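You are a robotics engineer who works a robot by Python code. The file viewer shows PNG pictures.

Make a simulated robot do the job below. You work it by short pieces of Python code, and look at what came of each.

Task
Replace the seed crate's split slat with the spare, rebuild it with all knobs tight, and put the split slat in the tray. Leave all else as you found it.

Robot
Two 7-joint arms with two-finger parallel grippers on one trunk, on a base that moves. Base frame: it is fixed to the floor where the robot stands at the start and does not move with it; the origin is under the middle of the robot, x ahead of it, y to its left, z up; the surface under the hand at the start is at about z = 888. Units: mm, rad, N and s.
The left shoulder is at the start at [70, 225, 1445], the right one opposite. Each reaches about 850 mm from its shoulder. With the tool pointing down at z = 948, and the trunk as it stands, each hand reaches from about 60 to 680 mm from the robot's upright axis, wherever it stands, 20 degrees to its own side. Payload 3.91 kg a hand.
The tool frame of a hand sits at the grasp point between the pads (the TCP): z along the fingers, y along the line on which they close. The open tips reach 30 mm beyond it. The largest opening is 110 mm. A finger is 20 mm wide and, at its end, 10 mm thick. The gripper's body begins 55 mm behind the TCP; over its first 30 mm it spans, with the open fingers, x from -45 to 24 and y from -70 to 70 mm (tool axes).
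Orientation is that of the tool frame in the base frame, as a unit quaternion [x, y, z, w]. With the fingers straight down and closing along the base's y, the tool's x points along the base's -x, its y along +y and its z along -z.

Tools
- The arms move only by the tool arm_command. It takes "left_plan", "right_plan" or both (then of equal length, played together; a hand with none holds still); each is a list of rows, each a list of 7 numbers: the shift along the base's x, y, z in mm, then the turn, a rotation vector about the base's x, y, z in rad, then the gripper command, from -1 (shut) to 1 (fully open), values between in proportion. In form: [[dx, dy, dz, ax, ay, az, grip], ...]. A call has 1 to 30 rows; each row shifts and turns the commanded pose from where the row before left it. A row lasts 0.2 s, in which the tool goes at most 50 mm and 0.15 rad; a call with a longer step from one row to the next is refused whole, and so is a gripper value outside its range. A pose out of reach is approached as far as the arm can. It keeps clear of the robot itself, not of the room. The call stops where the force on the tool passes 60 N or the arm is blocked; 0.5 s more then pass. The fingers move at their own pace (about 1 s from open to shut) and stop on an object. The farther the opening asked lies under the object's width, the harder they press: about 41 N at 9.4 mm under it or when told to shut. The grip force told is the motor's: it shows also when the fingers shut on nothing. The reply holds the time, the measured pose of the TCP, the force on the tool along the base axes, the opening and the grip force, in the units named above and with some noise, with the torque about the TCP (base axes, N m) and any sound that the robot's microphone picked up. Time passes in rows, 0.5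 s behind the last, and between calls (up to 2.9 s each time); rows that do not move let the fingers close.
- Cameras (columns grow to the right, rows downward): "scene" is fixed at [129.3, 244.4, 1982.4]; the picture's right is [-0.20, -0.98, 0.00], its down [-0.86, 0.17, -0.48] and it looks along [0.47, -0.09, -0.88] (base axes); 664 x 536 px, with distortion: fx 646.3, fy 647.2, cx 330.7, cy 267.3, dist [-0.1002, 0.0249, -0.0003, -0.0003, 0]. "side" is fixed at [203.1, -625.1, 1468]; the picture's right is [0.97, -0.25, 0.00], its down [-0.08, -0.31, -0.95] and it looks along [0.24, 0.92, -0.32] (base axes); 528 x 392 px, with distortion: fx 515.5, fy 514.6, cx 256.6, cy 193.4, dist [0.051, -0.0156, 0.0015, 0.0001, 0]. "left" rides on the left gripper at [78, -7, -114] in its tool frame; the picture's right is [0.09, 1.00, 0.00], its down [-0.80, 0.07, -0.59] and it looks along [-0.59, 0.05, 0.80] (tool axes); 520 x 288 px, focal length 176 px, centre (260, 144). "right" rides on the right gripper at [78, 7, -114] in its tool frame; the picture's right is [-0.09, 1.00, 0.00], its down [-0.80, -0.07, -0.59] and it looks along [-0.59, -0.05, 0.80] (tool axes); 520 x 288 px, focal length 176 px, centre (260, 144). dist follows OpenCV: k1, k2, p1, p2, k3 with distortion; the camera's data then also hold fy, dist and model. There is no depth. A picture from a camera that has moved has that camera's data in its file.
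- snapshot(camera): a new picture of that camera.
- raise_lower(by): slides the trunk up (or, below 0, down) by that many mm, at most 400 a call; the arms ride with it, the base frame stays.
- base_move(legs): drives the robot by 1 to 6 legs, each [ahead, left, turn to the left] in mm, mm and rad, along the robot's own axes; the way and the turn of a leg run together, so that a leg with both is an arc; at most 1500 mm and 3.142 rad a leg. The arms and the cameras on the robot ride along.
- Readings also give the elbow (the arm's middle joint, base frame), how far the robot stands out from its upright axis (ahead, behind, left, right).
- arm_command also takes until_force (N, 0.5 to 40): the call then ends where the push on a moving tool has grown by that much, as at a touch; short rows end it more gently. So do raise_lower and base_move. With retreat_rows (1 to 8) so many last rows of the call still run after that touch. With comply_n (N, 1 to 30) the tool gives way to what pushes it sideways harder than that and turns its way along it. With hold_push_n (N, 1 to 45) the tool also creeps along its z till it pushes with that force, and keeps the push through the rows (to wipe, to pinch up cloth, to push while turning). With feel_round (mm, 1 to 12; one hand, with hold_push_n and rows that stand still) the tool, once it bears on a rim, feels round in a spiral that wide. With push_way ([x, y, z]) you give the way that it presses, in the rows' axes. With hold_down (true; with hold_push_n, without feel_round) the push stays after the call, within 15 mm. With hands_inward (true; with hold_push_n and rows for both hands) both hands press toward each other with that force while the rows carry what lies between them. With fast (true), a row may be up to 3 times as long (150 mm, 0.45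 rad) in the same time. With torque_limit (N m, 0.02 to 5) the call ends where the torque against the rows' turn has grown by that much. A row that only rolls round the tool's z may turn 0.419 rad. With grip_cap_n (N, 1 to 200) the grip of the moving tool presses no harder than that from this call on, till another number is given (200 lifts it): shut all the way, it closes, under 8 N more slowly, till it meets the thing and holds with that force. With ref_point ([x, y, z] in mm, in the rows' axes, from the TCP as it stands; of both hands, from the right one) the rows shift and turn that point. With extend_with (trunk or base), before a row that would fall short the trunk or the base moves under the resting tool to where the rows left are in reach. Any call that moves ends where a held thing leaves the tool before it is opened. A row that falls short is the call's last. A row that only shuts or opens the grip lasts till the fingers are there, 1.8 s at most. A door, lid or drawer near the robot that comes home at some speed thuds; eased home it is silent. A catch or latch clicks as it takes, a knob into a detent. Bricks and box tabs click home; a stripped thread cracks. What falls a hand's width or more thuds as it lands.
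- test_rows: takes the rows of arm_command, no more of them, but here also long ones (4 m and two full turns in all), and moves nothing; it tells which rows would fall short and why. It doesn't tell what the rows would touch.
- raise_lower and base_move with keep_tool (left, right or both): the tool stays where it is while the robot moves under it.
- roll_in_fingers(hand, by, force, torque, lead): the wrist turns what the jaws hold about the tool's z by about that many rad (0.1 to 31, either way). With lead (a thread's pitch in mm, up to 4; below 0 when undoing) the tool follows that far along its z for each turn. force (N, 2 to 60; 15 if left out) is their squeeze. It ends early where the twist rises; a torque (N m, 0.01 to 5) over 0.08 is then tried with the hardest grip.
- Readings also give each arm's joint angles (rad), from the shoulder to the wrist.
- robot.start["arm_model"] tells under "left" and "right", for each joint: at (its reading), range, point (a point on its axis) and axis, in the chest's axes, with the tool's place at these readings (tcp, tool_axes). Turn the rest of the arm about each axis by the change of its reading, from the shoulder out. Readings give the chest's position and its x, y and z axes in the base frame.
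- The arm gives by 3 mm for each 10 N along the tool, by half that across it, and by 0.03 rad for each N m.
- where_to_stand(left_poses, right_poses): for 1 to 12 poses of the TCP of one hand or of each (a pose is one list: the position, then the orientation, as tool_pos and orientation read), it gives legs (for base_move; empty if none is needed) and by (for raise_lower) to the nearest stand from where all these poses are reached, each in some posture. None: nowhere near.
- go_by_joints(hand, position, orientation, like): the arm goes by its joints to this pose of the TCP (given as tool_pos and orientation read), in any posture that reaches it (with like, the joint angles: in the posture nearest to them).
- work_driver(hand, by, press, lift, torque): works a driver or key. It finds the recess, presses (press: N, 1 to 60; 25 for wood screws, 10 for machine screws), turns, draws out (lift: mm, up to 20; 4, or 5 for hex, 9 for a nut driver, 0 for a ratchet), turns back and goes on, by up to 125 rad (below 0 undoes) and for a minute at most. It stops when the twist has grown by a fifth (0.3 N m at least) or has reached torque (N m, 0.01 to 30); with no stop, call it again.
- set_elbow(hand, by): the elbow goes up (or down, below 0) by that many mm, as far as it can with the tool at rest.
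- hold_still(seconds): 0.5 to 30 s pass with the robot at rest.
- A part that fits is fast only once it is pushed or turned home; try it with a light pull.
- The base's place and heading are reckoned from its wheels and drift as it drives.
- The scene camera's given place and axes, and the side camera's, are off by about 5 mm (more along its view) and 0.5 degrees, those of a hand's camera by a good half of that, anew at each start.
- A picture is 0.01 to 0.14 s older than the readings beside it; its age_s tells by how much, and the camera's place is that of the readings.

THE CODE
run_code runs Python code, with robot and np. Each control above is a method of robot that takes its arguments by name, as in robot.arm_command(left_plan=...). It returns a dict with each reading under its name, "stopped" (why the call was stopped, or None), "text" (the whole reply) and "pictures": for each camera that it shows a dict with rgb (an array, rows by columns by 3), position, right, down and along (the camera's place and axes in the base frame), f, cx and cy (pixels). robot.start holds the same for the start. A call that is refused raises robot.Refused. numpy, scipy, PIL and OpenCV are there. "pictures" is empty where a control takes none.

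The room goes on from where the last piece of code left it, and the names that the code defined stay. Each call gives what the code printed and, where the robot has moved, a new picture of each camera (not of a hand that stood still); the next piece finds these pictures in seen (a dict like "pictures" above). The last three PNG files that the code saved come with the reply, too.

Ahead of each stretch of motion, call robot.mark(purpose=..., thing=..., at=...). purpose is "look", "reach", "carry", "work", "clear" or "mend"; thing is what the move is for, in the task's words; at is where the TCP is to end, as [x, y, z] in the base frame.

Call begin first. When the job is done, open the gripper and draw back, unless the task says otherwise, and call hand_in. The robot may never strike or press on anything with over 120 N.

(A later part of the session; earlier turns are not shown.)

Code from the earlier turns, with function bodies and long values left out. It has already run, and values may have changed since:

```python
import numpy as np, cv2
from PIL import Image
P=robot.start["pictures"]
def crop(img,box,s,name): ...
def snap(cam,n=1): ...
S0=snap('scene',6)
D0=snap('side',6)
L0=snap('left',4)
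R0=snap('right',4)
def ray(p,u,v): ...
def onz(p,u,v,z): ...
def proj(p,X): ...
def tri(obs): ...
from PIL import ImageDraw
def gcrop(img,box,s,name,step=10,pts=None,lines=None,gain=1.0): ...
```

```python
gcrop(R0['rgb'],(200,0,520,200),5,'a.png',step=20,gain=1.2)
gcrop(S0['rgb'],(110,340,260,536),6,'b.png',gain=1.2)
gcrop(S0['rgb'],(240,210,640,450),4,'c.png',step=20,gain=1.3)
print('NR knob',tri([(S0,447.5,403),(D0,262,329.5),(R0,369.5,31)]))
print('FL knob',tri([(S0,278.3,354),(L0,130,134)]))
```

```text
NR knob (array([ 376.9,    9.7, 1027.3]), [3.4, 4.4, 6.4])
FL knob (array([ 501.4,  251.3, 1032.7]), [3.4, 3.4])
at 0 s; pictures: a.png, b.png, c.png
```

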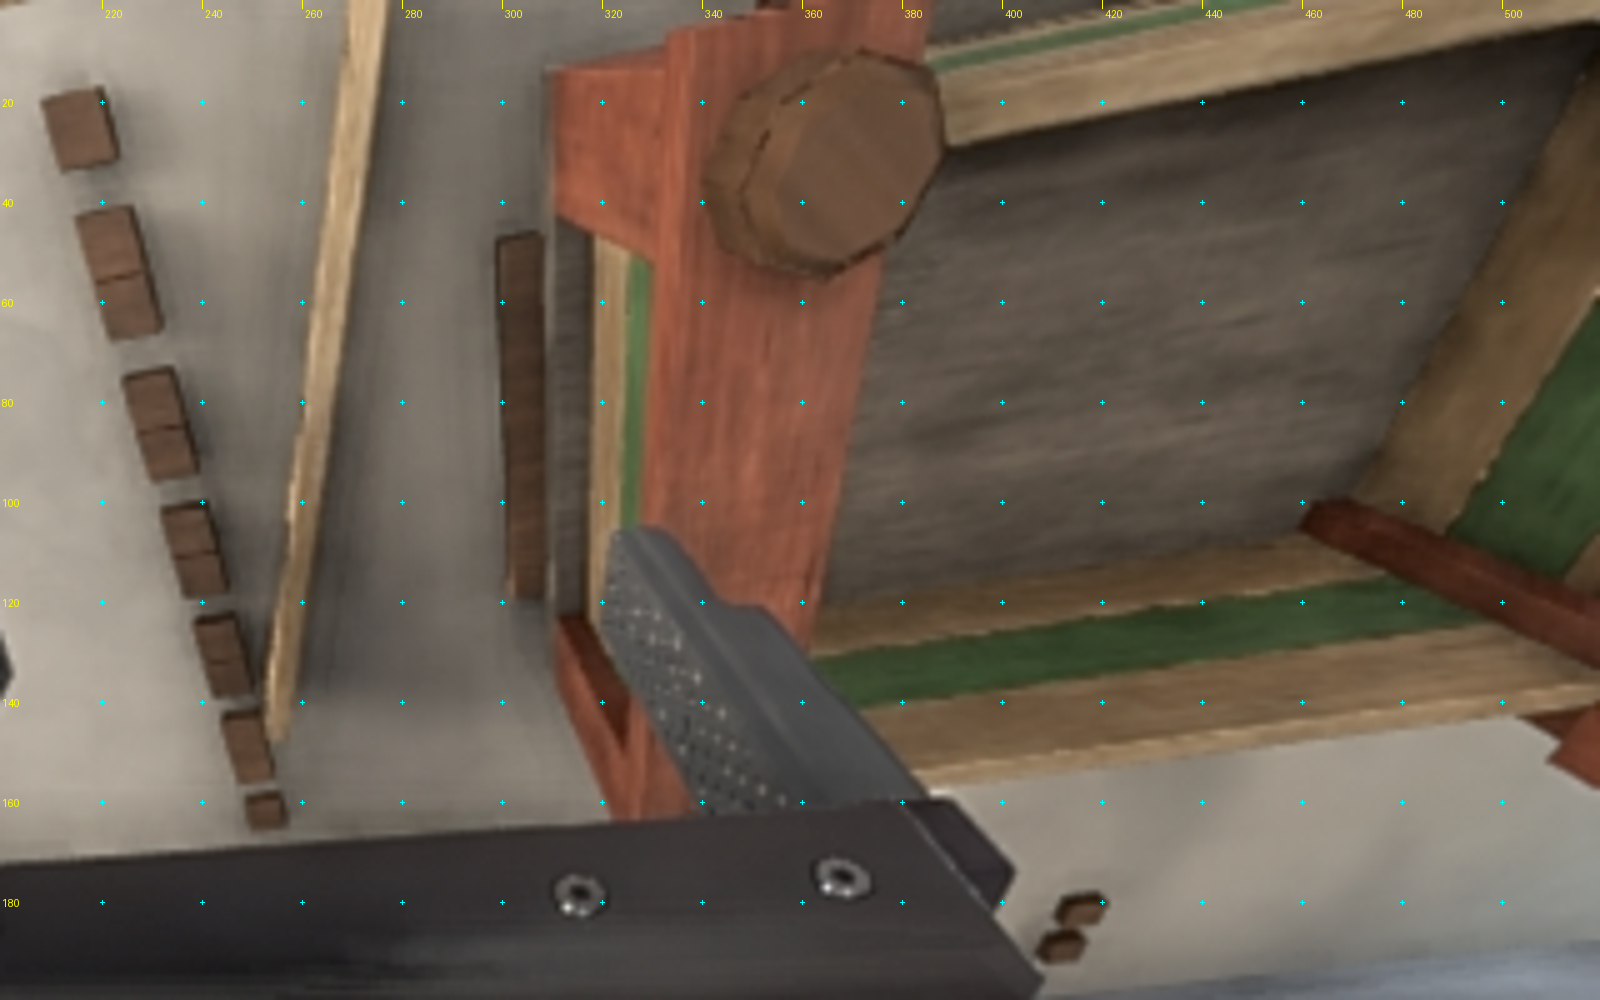

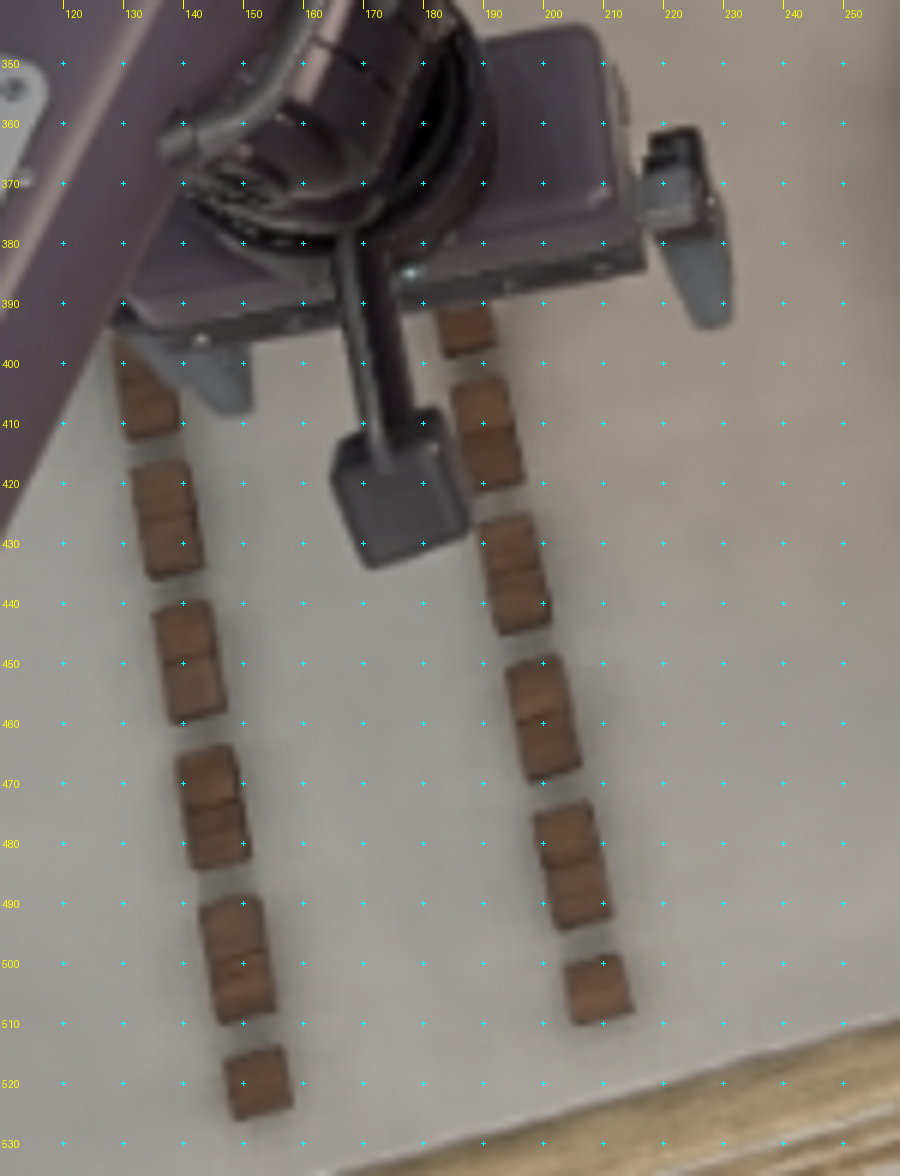

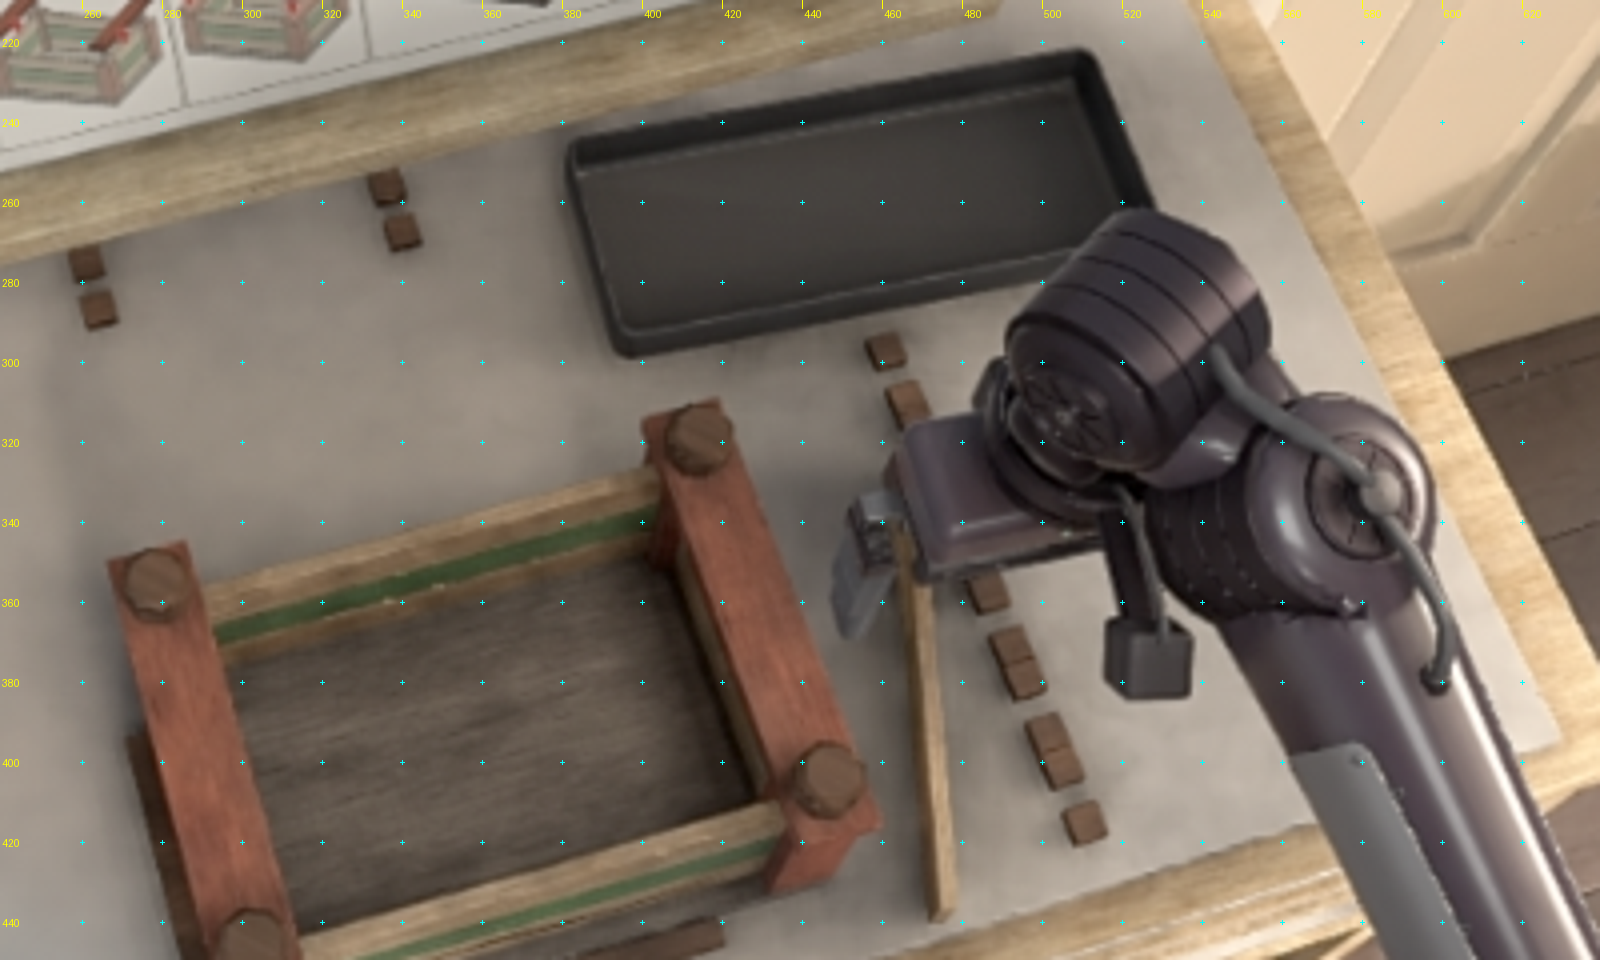

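```python
from scipy.spatial.transform import Rotation as Rot
st=robot.start
def tool(r,h): return np.array(r[h+'_tool_pos'],float),Rot.from_quat(r[h+'_orientation']).as_matrix()
def tips(r,h,w=None):
    t,R=tool(r,h); w=r[h+'_grip_width']/2 if w is None else w/2
    loc=[(x,s*(w+dy),30) for s in(1,-1) for dy in (0,10) for x in (10,-10)]
    return np.array([t+R@np.array(l) for l in loc])
for h,p in(('right',R0),('left',L0)):
    print(h,proj(p,tips(st,h)).round(1))
a=np.hstack([R0['rgb'][90:170,150:370]]); 
gcrop(R0['rgb'],(150,90,370,175),7,'a.png',pts=proj(R0,tips(st,'right')),gain=1.4)
gcrop(L0['rgb'],(150,90,370,175),7,'b.png',pts=proj(L0,tips(st,'left')),gain=1.4)
gcrop(S0['rgb'],(130,340,250,420),6,'c1.png',pts=proj(S0,tips(st,'left')),gain=1.4)
gcrop(S0['rgb'],(420,320,540,400),6,'c2.png',pts=proj(S0,tips(st,'right')),gain=1.4)
gcrop(D0['rgb'],(270,312,390,392),6,'c3.png',pts=proj(D0,tips(st,'right')),gain=1.4)
gcrop(D0['rgb'],(200,170,320,250),6,'c4.png',pts=proj(D0,tips(st,'left')),gain=1.4)
def tile(names,cols,out):
    ims=[Image.open(n) for n in names]; w=max(i.width for i in ims); h=max(i.height for i in ims)
    rows=(len(ims)+cols-1)//cols; T=Image.new('RGB',(w*cols,h*rows))
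    for k,i in enumerate(ims): T.paste(i,((k%cols)*w,(k//cols)*h))
    T.save(out)
tile(['c1.png','c2.png','c3.png','c4.png'],2,'c.png')
Image.open('a.png').save('a.png');Image.open('b.png').save('b.png');Image.open('c.png').save('c.png')
print(st['arm_model'])
```

```text
right [[321.7 103.5]
 [319.1 123.8]
 [333.6 102.6]
 [330.1 122.9]
 [196.5 113.5]
 [202.7 132.3]
 [185.6 114.3]
 [192.6 133. ]]
left [[320.4 114.4]
 [314.4 133. ]
 [331.2 115.3]
 [324.5 133.8]
 [196.8 104.1]
 [199.4 124.1]
 [185.1 103.2]
 [188.6 123.2]]
{'left': {'at': [1.40447, 1.18647, -1.67761, 1.6249, -1.31179, -0.07767, 2.00311], 'range': [[-1.15192, 2.96706], [-0.40143, 2.56563], [-2.56563, 2.56563], [0.03491, 2.51327], [-1.46608, 1.46608], [-2.00713, 2.00713], [-3.00197, 3.00197]], 'point': [[65.1, 152.4, 0.7], [65.1, 222.4, 0.8], [98.4, 305.9, -4.5], [193.9, 493.1, -22.0], [450.5, 391.0, -95.2], [448.5, 385.9, -170.0], [448.8, 386.1, -225.0]], 'axis': [[0.0, -1.0, -0.0018], [0.1621, -0.0018, 0.9868], [-0.37, -0.9272, 0.0591], [-0.2587, 0.0417, -0.9651], [-0.4177, -0.9057, 0.0729], [-0.9082, 0.4185, -0.0039], [-0.0056, -0.0027, 1.0]], 'slides': [False, False, False, False, False, False, False], 'tcp': [449.6, 386.4, -360.0], 'tool_axes': [[-1.0, -0.0005, -0.0056], [-0.0005, 1.0, 0.0027], [0.0056, 0.0027, -1.0]]}, 'right': {'at': [0.05044, -0.13614, -0.24243, 1.82544, -0.35099, -1.92527, 0.58102], 'range': [[-1.15192, 2.96706], [-0.40143, 2.56563], [-2.56563, 2.56563], [0.03491, 2.51327], [-1.46608, 1.46608], [-2.00713, 2.00713], [-3.00197, 3.00197]], 'point': [[65.1, -157.6, 0.1], [65.1, -227.6, 0.0], [69.9, -215.2, -89.0], [100.5, -181.6, -295.0], [369.4, -122.1, -219.2], [428.0, -83.5, -192.7], [428.4, -83.4, -247.7]], 'axis': [[0.0, -1.0, -0.0018], [-0.9986, 0.0001, -0.0538], [0.0533, 0.1374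, -0.9891], [0.2467, -0.9616, -0.1203], [0.2954, 0.1928, -0.9357], [0.549, -0.8358, 0.0011], [0.0057, 0.0025, -1.0]], 'slides': [False, False, False, False, False, False, False], 'tcp': [429.1, -83.0, -382.7], 'tool_axes': [[-1.0, -0.0001, -0.0057], [-0.0001, 1.0, 0.0025], [0.0057, 0.0025, -1.0]]}}
at 0 s; pictures: a.png, b.png, c.png
```

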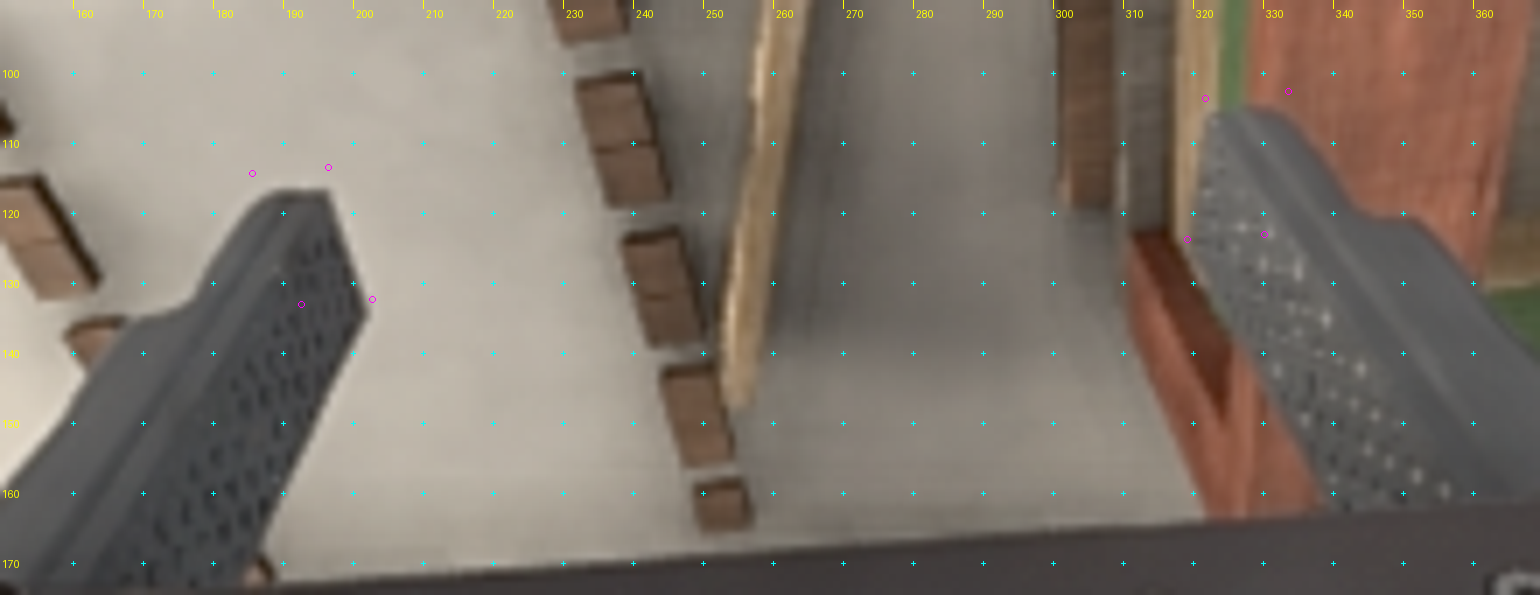

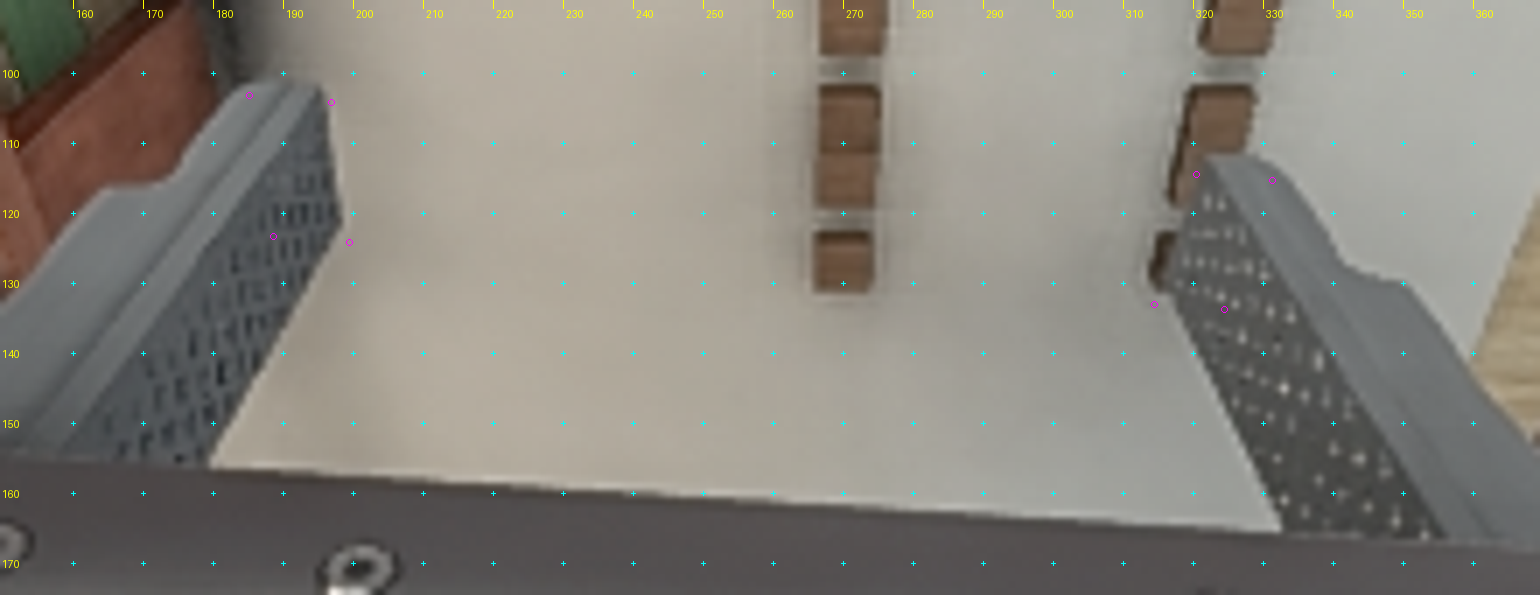

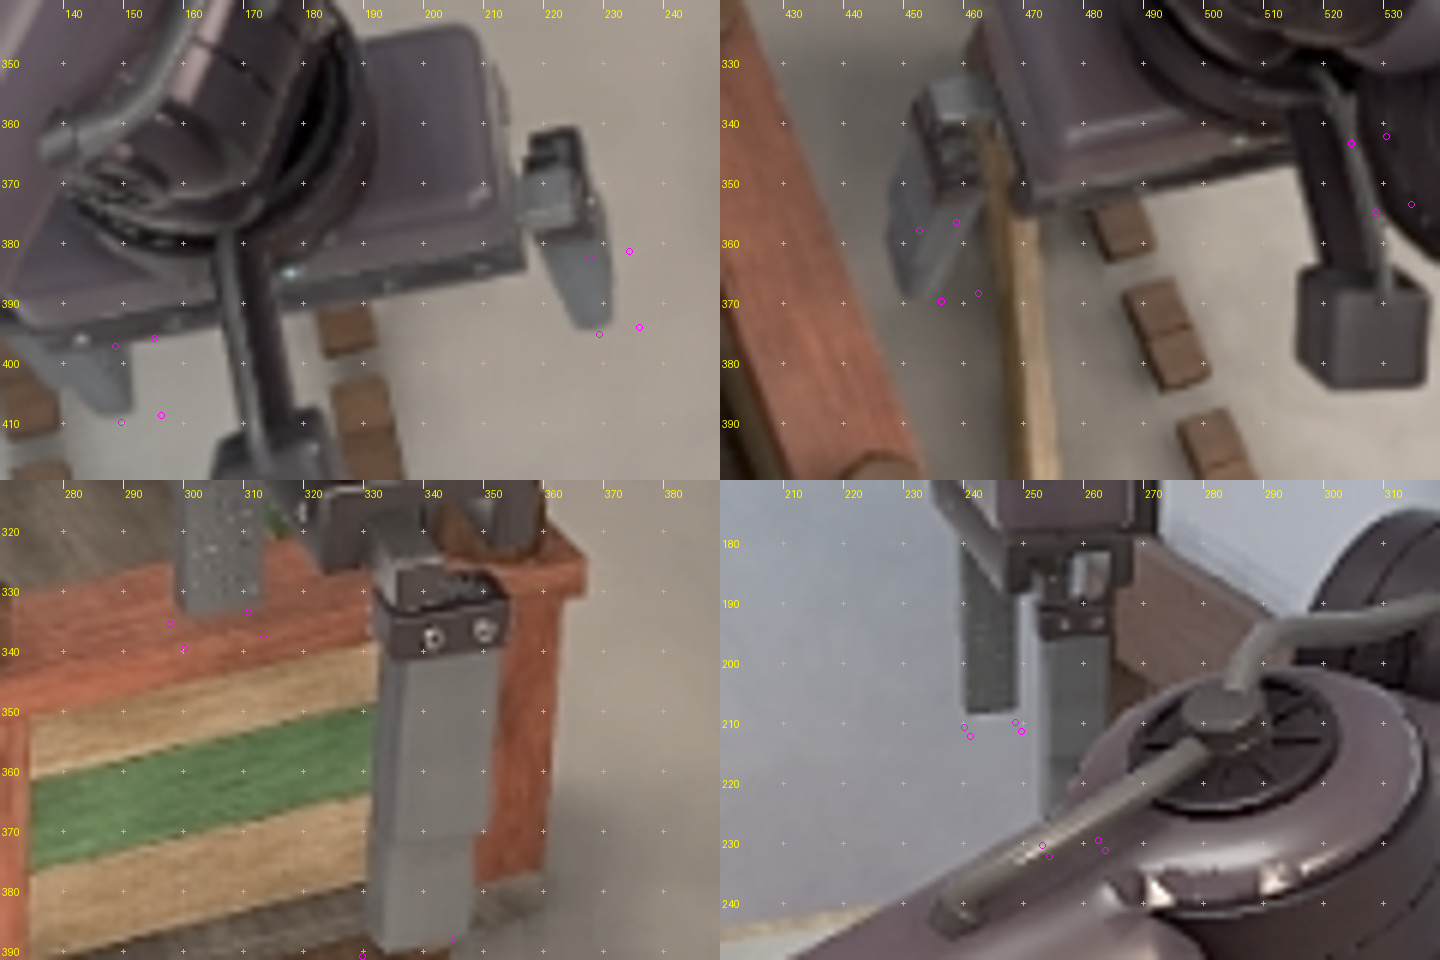

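```python
from scipy.optimize import least_squares
for nm,uv in [('br_n',(340,266.8)),('br_f',(336,255.3)),('bl_n',(264,286)),('L1',(205,483.5)),('L2',(200,459)),('L3',(195,435)),('L4',(191,411.5)),('Rn',(510.6,414.6)),('Rf',(461,296.5))]:
    X=onz(S0,*uv,896); print(nm,X.round(1),'R',proj(R0,X).round(1),'L',proj(L0,X).round(1),'D',proj(D0,X).round(1))
gcrop(D0['rgb'],(360,270,528,392),8,'a.png',gain=1.5)
gcrop(L0['rgb'],(0,60,130,200),8,'b.png',gain=1.6)
gcrop(R0['rgb'],(60,0,260,180),6,'c.png',gain=1.0)
```

```text
br_n [711.3 109.1 896. ] R [[348.4 188.3]] L [[133.5 172.8]] D [[419.2 338. ]]
br_f [737.6 111.5 896. ] R [[347.2 195.2]] L [[138.1 180.3]] D [[431.  335.3]]
bl_n [699.1 258.3 896. ] R [[415.7 181.3]] L [[196.1 173.2]] D [[375.9 299. ]]
L1 [358.2 408.7 896. ] R [[689.8 -33.2]] L [[280.8  -4. ]] D [[207.1 285.2]]
L2 [399.7 412.3 896. ] R [[648.2  12.7]] L [[278.7  33.7]] D [[224.8 282.2]]
L3 [441.6 416.2 896. ] R [[614.6  49.8]] L [[277.1  65. ]] D [[242.3 279.1]]
L4 [483.7 418.6 896. ] R [[586.1  80.3]] L [[274.9  91.2]] D [[259.6 276.5]]
Rn [ 368.8 -120.3  896. ] R [[224.4  27.4]] L [[-165.2  -44.8]] D [[281.3 476.4]]
Rf [ 604.1 -100.9  896. ] R [[256.7 160.4]] L [[  5.3 127.7]] D [[432.4 431.7]]
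at 0 s; pictures: a.png, b.png, c.png
```

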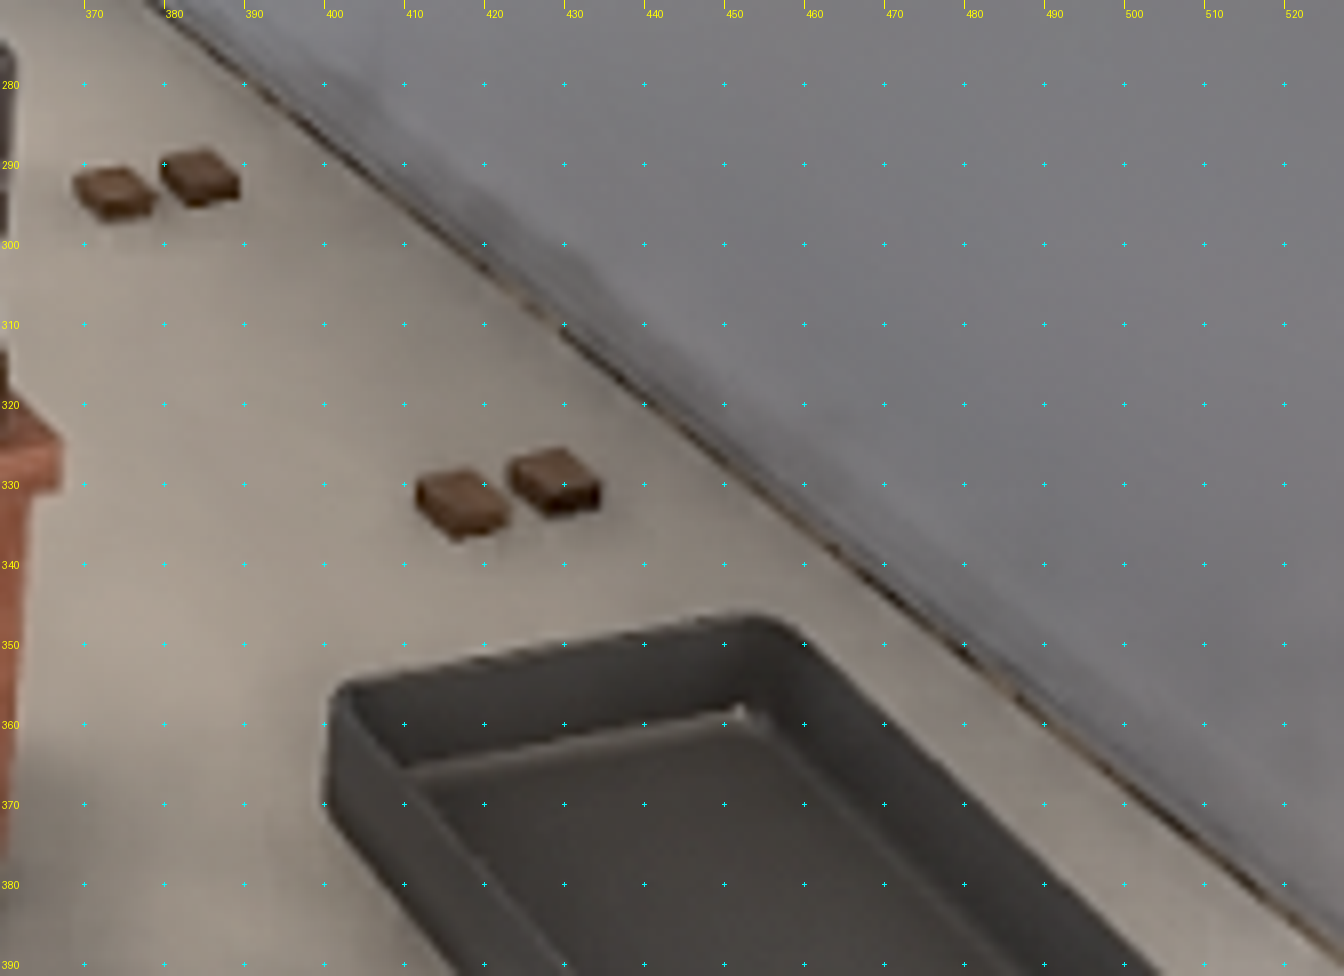

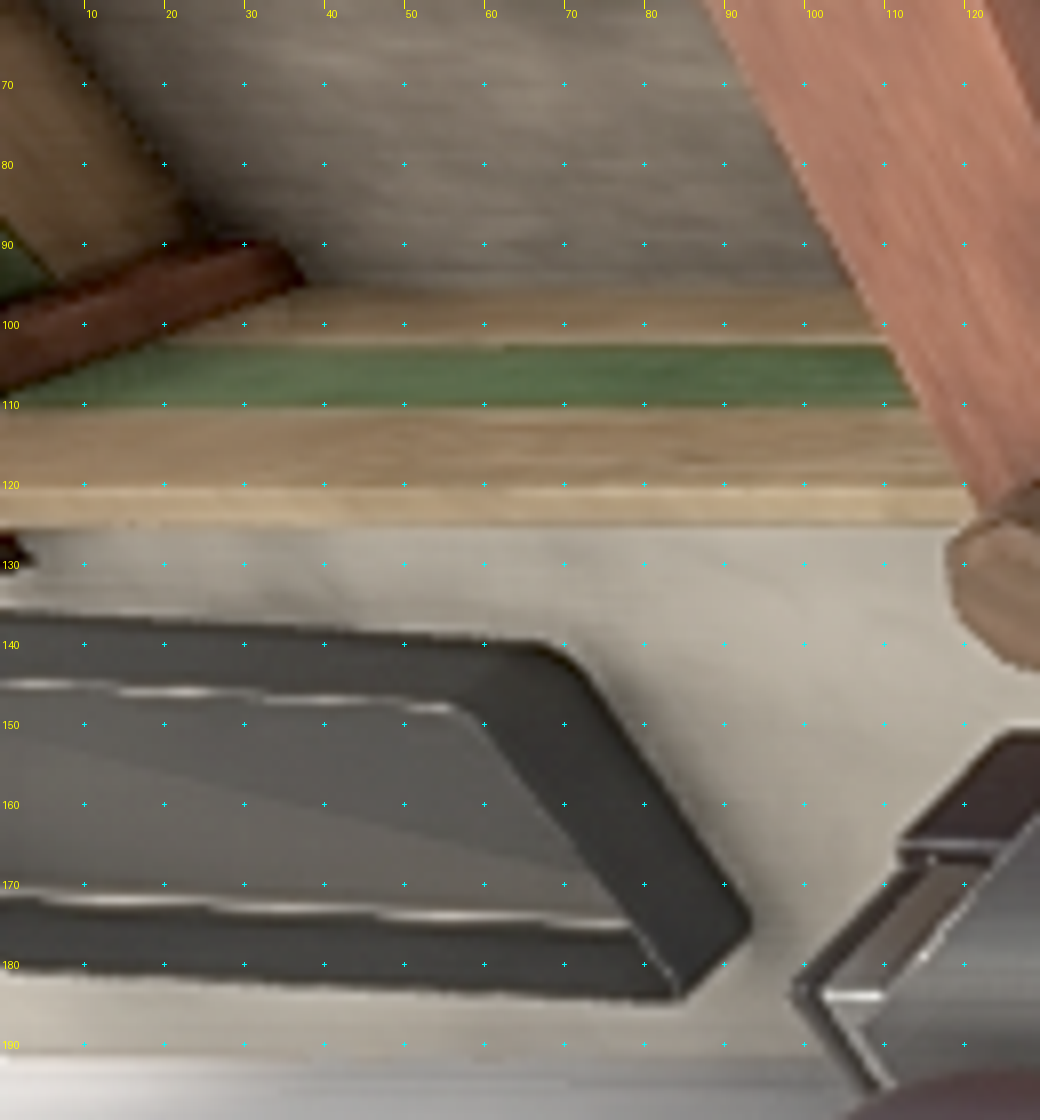

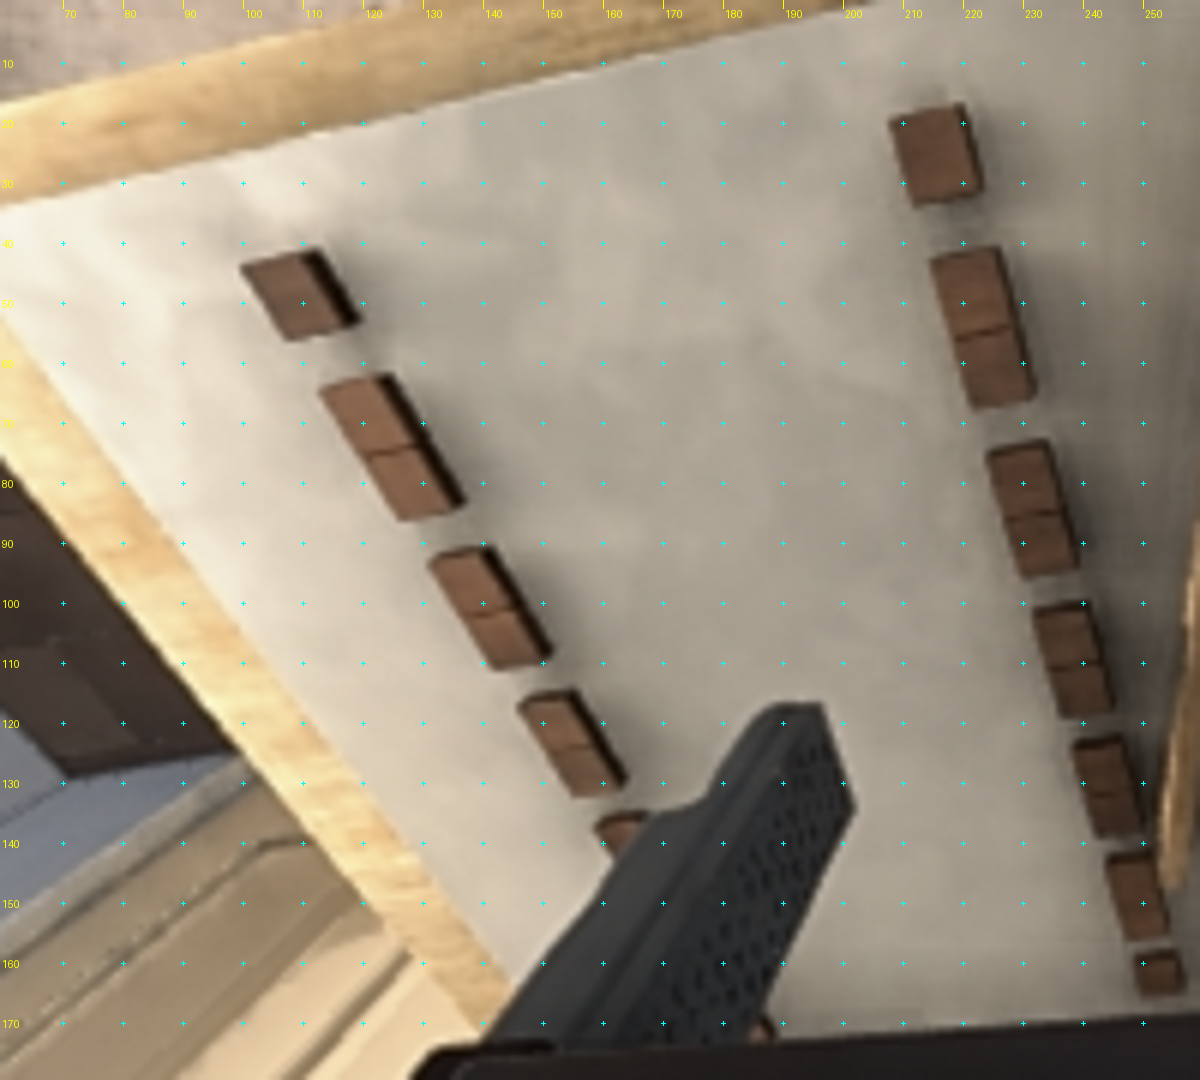

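```python
CORR={k:np.zeros(6) for k in ('scene','side','left','right')}
for p,n in((S0,'scene'),(D0,'side'),(L0,'left'),(R0,'right')): p['cam']=n
def fix(p,c=None):
    c=CORR[p['cam']] if c is None else c
    M=np.stack([p['right'],p['down'],p['along']],1)
    U,_,Vt=np.linalg.svd(M); M=U@Vt
    M2=M@Rot.from_rotvec(c[3:]).as_matrix()
    q=dict(p); q['position']=np.array(p['position'])+M@c[:3]; q['right'],q['down'],q['along']=M2.T
    q['cx']=p['cx']-(0.5 if p['cam'] in('left','right') else 0); q['cy']=p['cy']-(0.5 if p['cam'] in('left','right') else 0)
    return q
def T(r,h,l):
    t,R=tool(r,h); return t+R@np.array(l,float)
KN=[] # known points: (pic, X, uv, sigma)
for p,h,uv in((R0,'right',[(322.3,105.6),(319.5,124.5),(196.3,116.7),(202,134.3)]),(L0,'left',[(321.7,111.8),(316.3,129.7),(195.3,101.7),(198.5,121.3)])):
    for l,q in zip([(9.6,55,30),(-9.6,55,30),(9.6,-55,30),(-9.6,-55,30)],uv): KN.append((p,T(st,h,l),q,0.7))
KN+= [(S0,T(st,'left',(10,-60,30)),(228,393.8),1.),(S0,T(st,'left',(10,60,30)),(148.3,408.3),1.),(S0,T(st,'right',(10,60,30)),(452.8,368.5),1.),
      (D0,T(st,'right',(0,55,30)),(306.8,334.3),1.),(D0,T(st,'left',(0,55,30)),(244.7,208),1.),(D0,T(st,'right',(0,-65,30)),(340.5,389.5),1.)]
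OB={'kNR':[(S0,447.3,403),(D0,262,329.5),(R0,371.5,32)],
 'kFL':[(S0,278.3,354),(L0,128.5,134.5)],
 'rR_no':[(S0,460.3,415.3),(D0,252.5,350),(R0,336,5.3)],
 'rR_fo':[(S0,419,309),(D0,367,324.5)],
 'b_Rn':[(S0,510.6,414.6),(R0,215,25.5)],
 'b_R1':[(S0,503.2,396.3),(R0,223,54.7)],
 'b_R2':[(S0,494,375),(R0,231.3,85)],
 'b_Rf':[(S0,461,296.5),(R0,252.7,162.3),(L0,-1,129)],
 'b_brn':[(S0,340,266.8),(D0,417,331.3)],'b_brf':[(S0,336,255.3),(D0,428.7,328.3)],
 'b_bln':[(S0,264,286),(D0,374,292.5),(R0,415.7,181.7)],'b_blf':[(S0,261,274.5),(D0,384.4,290.3),(R0,411.7,189)],
 'b_L2':[(S0,199.8,458.5),(L0,274,26.5)],'b_L3':[(S0,195,434.5),(L0,272.6,60)],'b_L4':[(S0,190.8,411),(L0,271.4,88)],
 'b_M2':[(S0,144.8,473.7),(L0,342,26.5)],'b_M3':[(S0,140.7,449.7),(L0,334,60)],'b_M4':[(S0,137,425.5),(L0,327.5,88)],
 'pin':[(S0,403,352),(L0,34,90)],
 'pinL':[(D0,289,306.5),(R0,463,99.5)],
}
del OB['pin']
def bundle(OB,KN,verbose=True,sig=0.7):
    names=list(OB); cams=list(CORR)
    X0=[tri([(fix(p),u,v) for p,u,v in OB[n]])[0] for n in names]
    x0=np.concatenate([np.concatenate([CORR[c] for c in cams]),np.ravel(X0),[896.]])
    def res(x,det=False):
        C={c:x[6*i:6*i+6] for i,c in enumerate(cams)}; X=x[24:-1].reshape(-1,3); r=[];D={}
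        cache={}
        def F(p):
            if id(p) not in cache: cache[id(p)]=fix(p,C[p['cam']])
            return cache[id(p)]
        for c in cams:
            s=np.array([5,5,8,.009,.009,.009]) if c in('scene','side') else np.array([3,3,3,.005,.005,.005])
            r+=list(C[c]/s)
        for n,Xi in zip(names,X):
            e=[proj(F(p),Xi)[0]-(u,v) for p,u,v in OB[n]]; D[n]=(Xi.round(1),np.round(e,1).tolist())
            r+=list(np.ravel(e)/sig)
            if n.startswith('b_'): r.append((Xi[2]-x[-1])/0.3)
        D['KN']=[]
        for p,Xi,uv,s in KN:
            e=proj(F(p),Xi)[0]-uv; r+=list(e/s); D['KN'].append(e.round(1).tolist())
        return (C,D) if det else np.array(r)
    s=least_squares(res,x0,loss='soft_l1',x_scale='jac')
    C,D=res(s.x,True)
    for c in cams: CORR[c]=C[c]
    if verbose:
        for c in cams: print(c,C[c][:3].round(1),np.degrees(C[c][3:]).round(2))
        for n in D: print(n,D[n])
        print('block z',s.x[-1])
    return D
D=bundle(OB,KN)
```

```text
scene [ 3.7 -0.3 -5. ] [ 0.    0.24 -0.19]
side [-2.6 -1.6 -3.7] [-0.59  0.21  0.08]
left [1.4 2.1 2.9] [ 0.18 -0.71  0.24]
right [-0.7 -2.4  0.8] [-0.03  0.07  0.5 ]
kNR (array([ 375. ,    4.1, 1027.4]), [[0.1, 0.1], [-0.7, 0.0], [-0.0, 0.2]])
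kFL (array([ 504.2,  244.6, 1027.7]), [[0.1, 0.3], [0.1, 0.2]])
rR_no (array([ 357.8,  -15.7, 1008. ]), [[0.3, -0.5], [0.9, 0.6], [0.4, -0.3]])
rR_fo (array([ 545.4,    1.5, 1009.1]), [[-0.0, -0.1], [-0.1, 0.0]])
b_Rn (array([ 364.5, -128.3,  904.1]), [[0.1, 0.1], [0.1, 0.1]])
b_R1 (array([ 398.3, -125.5,  904.1]), [[-0.0, 0.2], [-0.0, 0.1]])
b_R2 (array([ 439.8, -121.9,  904.1]), [[-0.0, -0.2], [-0.0, -0.2]])
b_Rf (array([ 600.6, -108. ,  904.1]), [[-0.4, -0.4], [0.1, 0.3], [-0.3, -0.8]])
b_brn (array([705.1, 101.5, 904.1]), [[-0.0, 0.2], [0.2, -0.1]])
b_brf (array([731.4, 104.2, 904.2]), [[-0.2, 0.3], [0.2, 0.1]])
b_bln (array([693. , 250. , 904.1]), [[-0.0, -0.0], [0.1, 0.0], [0.0, -0.1]])
b_blf (array([718.5, 252. , 904.1]), [[-0.0, -0.1], [0.1, 0.2], [0.2, -0.1]])
b_L2 (array([394.8, 403.6, 904.1]), [[-0.1, 0.3], [-0.2, 0.2]])
b_L3 (array([436.8, 407. , 904.1]), [[-0.0, 0.1], [-0.1, 0.1]])
b_L4 (array([479.1, 410. , 904.1]), [[-0.2, -0.0], [-0.2, -0.0]])
b_M2 (array([387.2, 496.2, 904.1]), [[-0.1, -0.1], [-0.1, -0.1]])
b_M3 (array([428.9, 499.5, 904.1]), [[0.2, -0.5], [0.3, -0.3]])
b_M4 (array([471.2, 502.8, 904.1]), [[0.2, -0.3], [0.3, -0.2]])
pinL (array([497.8, 240.5, 905.3]), [[-0.5, 0.3], [0.0, 0.4]])
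KN [[-0.7, -0.2], [-0.3, 0.3], [-0.1, -0.4], [0.4, -0.0], [-0.0, -0.2], [-0.5, 0.3], [0.5, 0.2], [0.1, 0.1], [-0.2, 0.1], [-0.1, 0.0], [0.7, 0.7], [-0.3, -1.2], [0.2, -0.8], [-0.3, -0.9]]
block z 904.1361706708451
at 0 s; pictures: none, as the robot has not moved
```

```python
Sf,Df,Lf,Rf=map(fix,(S0,D0,L0,R0))
K={}
for n,uv in dict(NR=(447.3,403),FR=(415,317.5),FL=(278.3,354),NL=(302.7,445)).items():
    K[n]=onz(Sf,*uv,1027.5); print(n,K[n].round(1))
C0=np.mean(list(K.values()),0); 
a=K['FR']+K['FL']-K['NR']-K['NL']; b=K['FL']+K['NL']-K['FR']-K['NR']
print(C0,np.linalg.norm(a)/2,np.linalg.norm(b)/2,np.degrees(np.arctan2(a[1],a[0])),np.degrees(np.arctan2(-b[0],b[1])))
TH=np.arctan2(-b[0],b[1]); CC=C0[:2].copy()
def W(u,v,z):
    c,s=np.cos(TH),np.sin(TH); return np.array([CC[0]+c*u-s*v,CC[1]+s*u+c*v,z])
def Ci(X):
    c,s=np.cos(TH),np.sin(TH); d=np.array(X[:2])-CC; return np.array([c*d[0]+s*d[1],-s*d[0]+c*d[1],X[2]])
def rect(p,fn,ar,br,s,name,step=10,gain=1.2,lines=None):
    # fn(a,b)->3D ; a to the right, b downward
    na=int(abs(ar[1]-ar[0])*s); nb=int(abs(br[1]-br[0])*s)
    A=ar[0]+(np.arange(na)+.5)/na*(ar[1]-ar[0]); B=br[0]+(np.arange(nb)+.5)/nb*(br[1]-br[0])
    o=fn(0,0); ea=fn(1,0)-o; eb=fn(0,1)-o
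    X=o+A[None,:,None]*ea+B[:,None,None]*eb
    uv=proj(p,X.reshape(-1,3)).reshape(nb,na,2).astype(np.float32)
    im=cv2.remap(p['rgb'],uv[...,0],uv[...,1],cv2.INTER_CUBIC)
    im=np.clip(255*(im/255.)**(1/gain),0,255).astype(np.uint8)
    I=Image.fromarray(im); d=ImageDraw.Draw(I)
    f=lambda a,b:((a-ar[0])/(ar[1]-ar[0])*na,(b-br[0])/(br[1]-br[0])*nb)
    if step:
        aa=np.arange(np.ceil(min(ar)/step)*step,max(ar),step); bb=np.arange(np.ceil(min(br)/step)*step,max(br),step)
        for a in aa:
            d.text((f(a,0)[0]-8,2),'%d'%a,fill=(255,255,0))
            for b in bb:
                x,y=f(a,b); d.line([(x-2,y),(x+2,y)],fill=(0,255,255)); d.line([(x,y-2),(x,y+2)],fill=(0,255,255))
        for b in bb: d.text((2,f(0,b)[1]-5),'%d'%b,fill=(255,255,0))
    if lines:
        for ln in lines: d.line([f(*q) for q in ln],fill=(255,0,255))
    I.save(name); return im
rect(Sf,lambda a,b:W(b,a,1008.5),(160,-160),(120,-120),4.5,'a.png');
rect(Df,lambda a,b:W(a,-138,b),(-120,120),(1040,880),5,'b.png');
rect(Rf,lambda a,b:W(b,a,1027.5),(-95,-145),(-45,-100),12,'c1.png',step=5,gain=1.5);
rect(Lf,lambda a,b:W(b,a,1027.5),(145,95),(100,45),12,'c2.png',step=5,gain=1.5);
tile(['c1.png','c2.png'],2,'c.png')
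Image.open('a.png').save('a.png');Image.open('b.png').save('b.png');Image.open('c.png').save('c.png')
```

```text
NR [ 375.2    4.2 1027.5]
FR [ 523.8   16.5 1027.5]
FL [ 504.8  244.8 1027.5]
NL [ 355.8  232.5 1027.5]
[ 439.88119945  124.49635633 1027.5       ] 149.33563705074982 229.0941206944538 4.712547995247728 4.815774559704629
at 0 s; pictures: a.png, b.png, c.png
```

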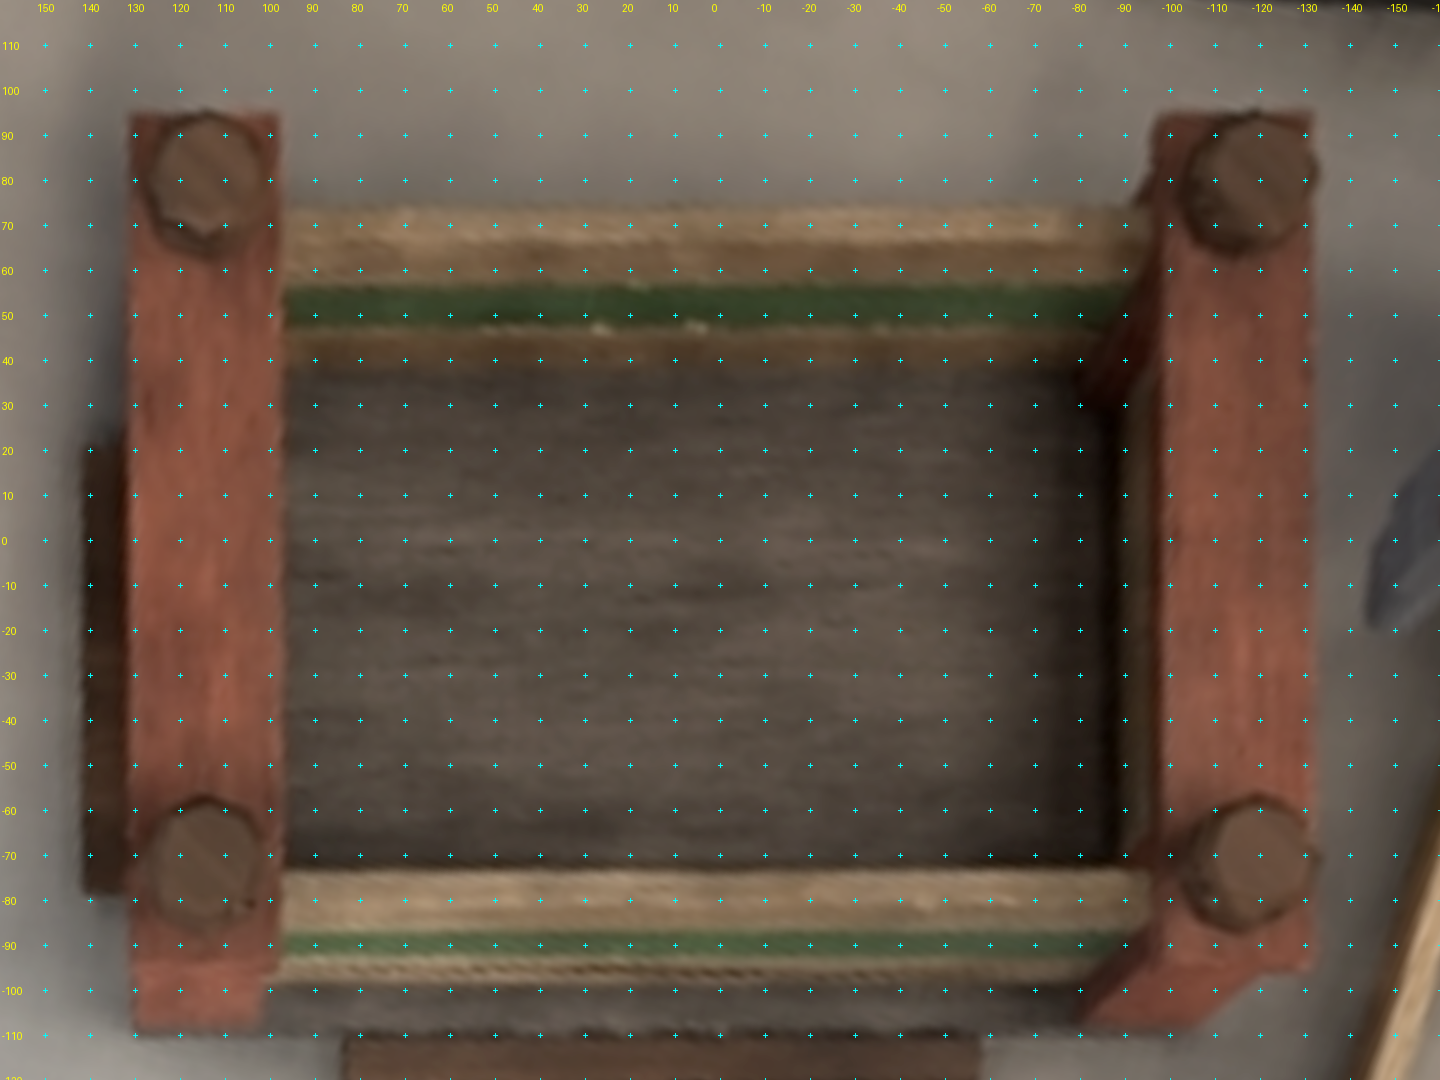

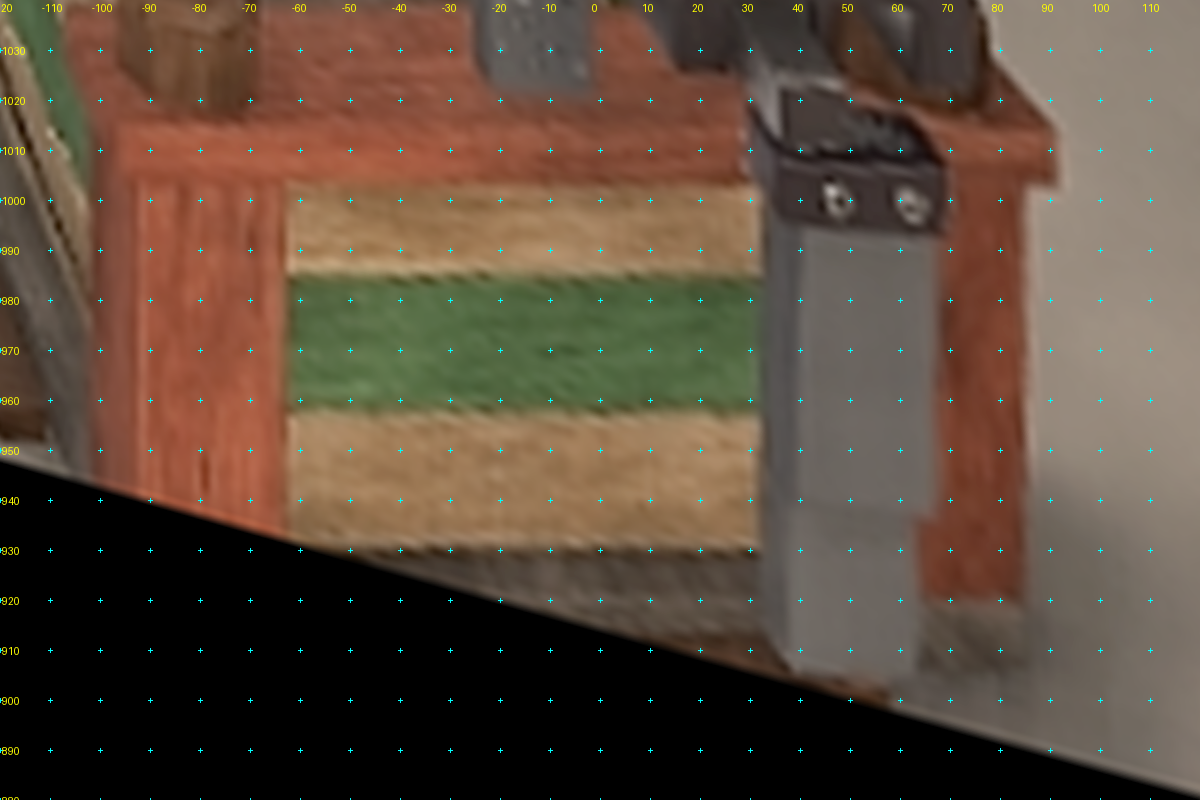

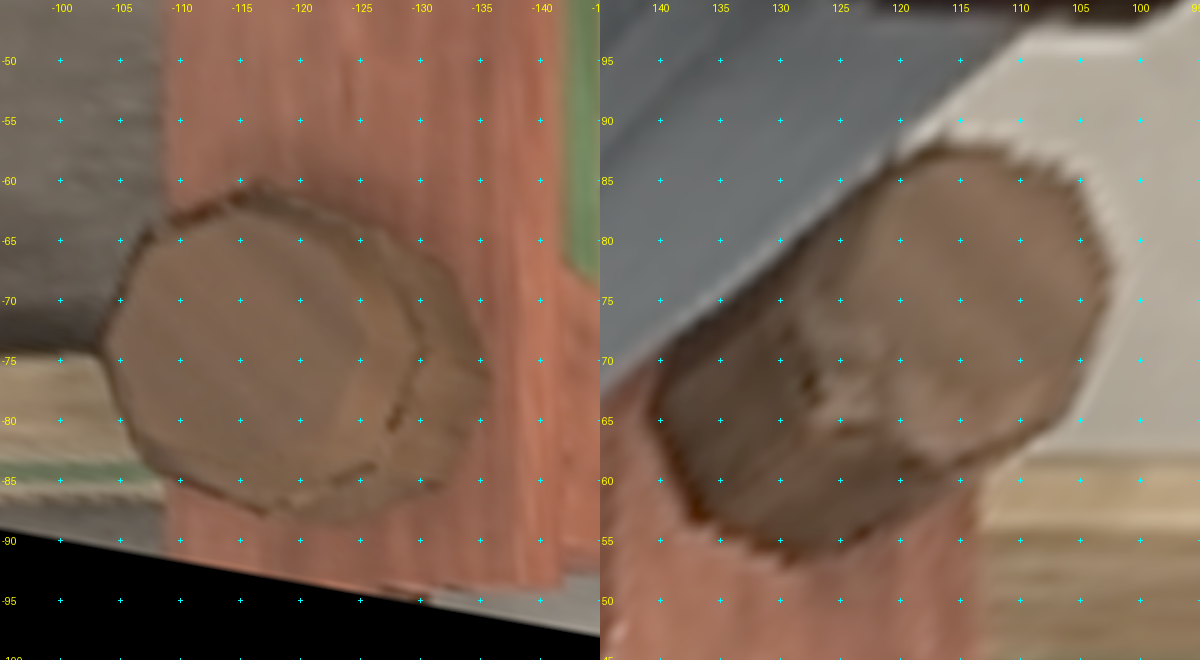

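```python
gcrop(S0['rgb'],(140,150,560,310),3.5,'a.png',step=20)
gcrop(D0['rgb'],(280,120,528,260),6,'b.png')
def wire(p,name,box,s,segs,gain=1.2,step=0):
    L=[]
    for a,b in segs:
        X=np.linspace(a,b,8); L.append([tuple(q) for q in proj(p,X)])
    gcrop(p['rgb'],box,s,name,lines=L,gain=gain,step=step)
rect(Df,lambda a,b:W(a,-119,b),(-100,100),(1030,890),3.5,'c1.png');
rect(Rf,lambda a,b:W(71,a,b),(100,-100),(1030,890),3.5,'c2.png');
rect(Lf,lambda a,b:W(71,a,b),(100,-100),(1030,890),3.5,'c3.png');
rect(Lf,lambda a,b:W(a,119,b),(-100,100),(1030,890),3.5,'c4.png');
tile(['c1.png','c2.png','c3.png','c4.png'],2,'c.png')
Image.open('a.png').save('a.png');Image.open('b.png').save('b.png');Image.open('c.png').save('c.png')
```

```text
at 0 s; pictures: a.png, b.png, c.png
```

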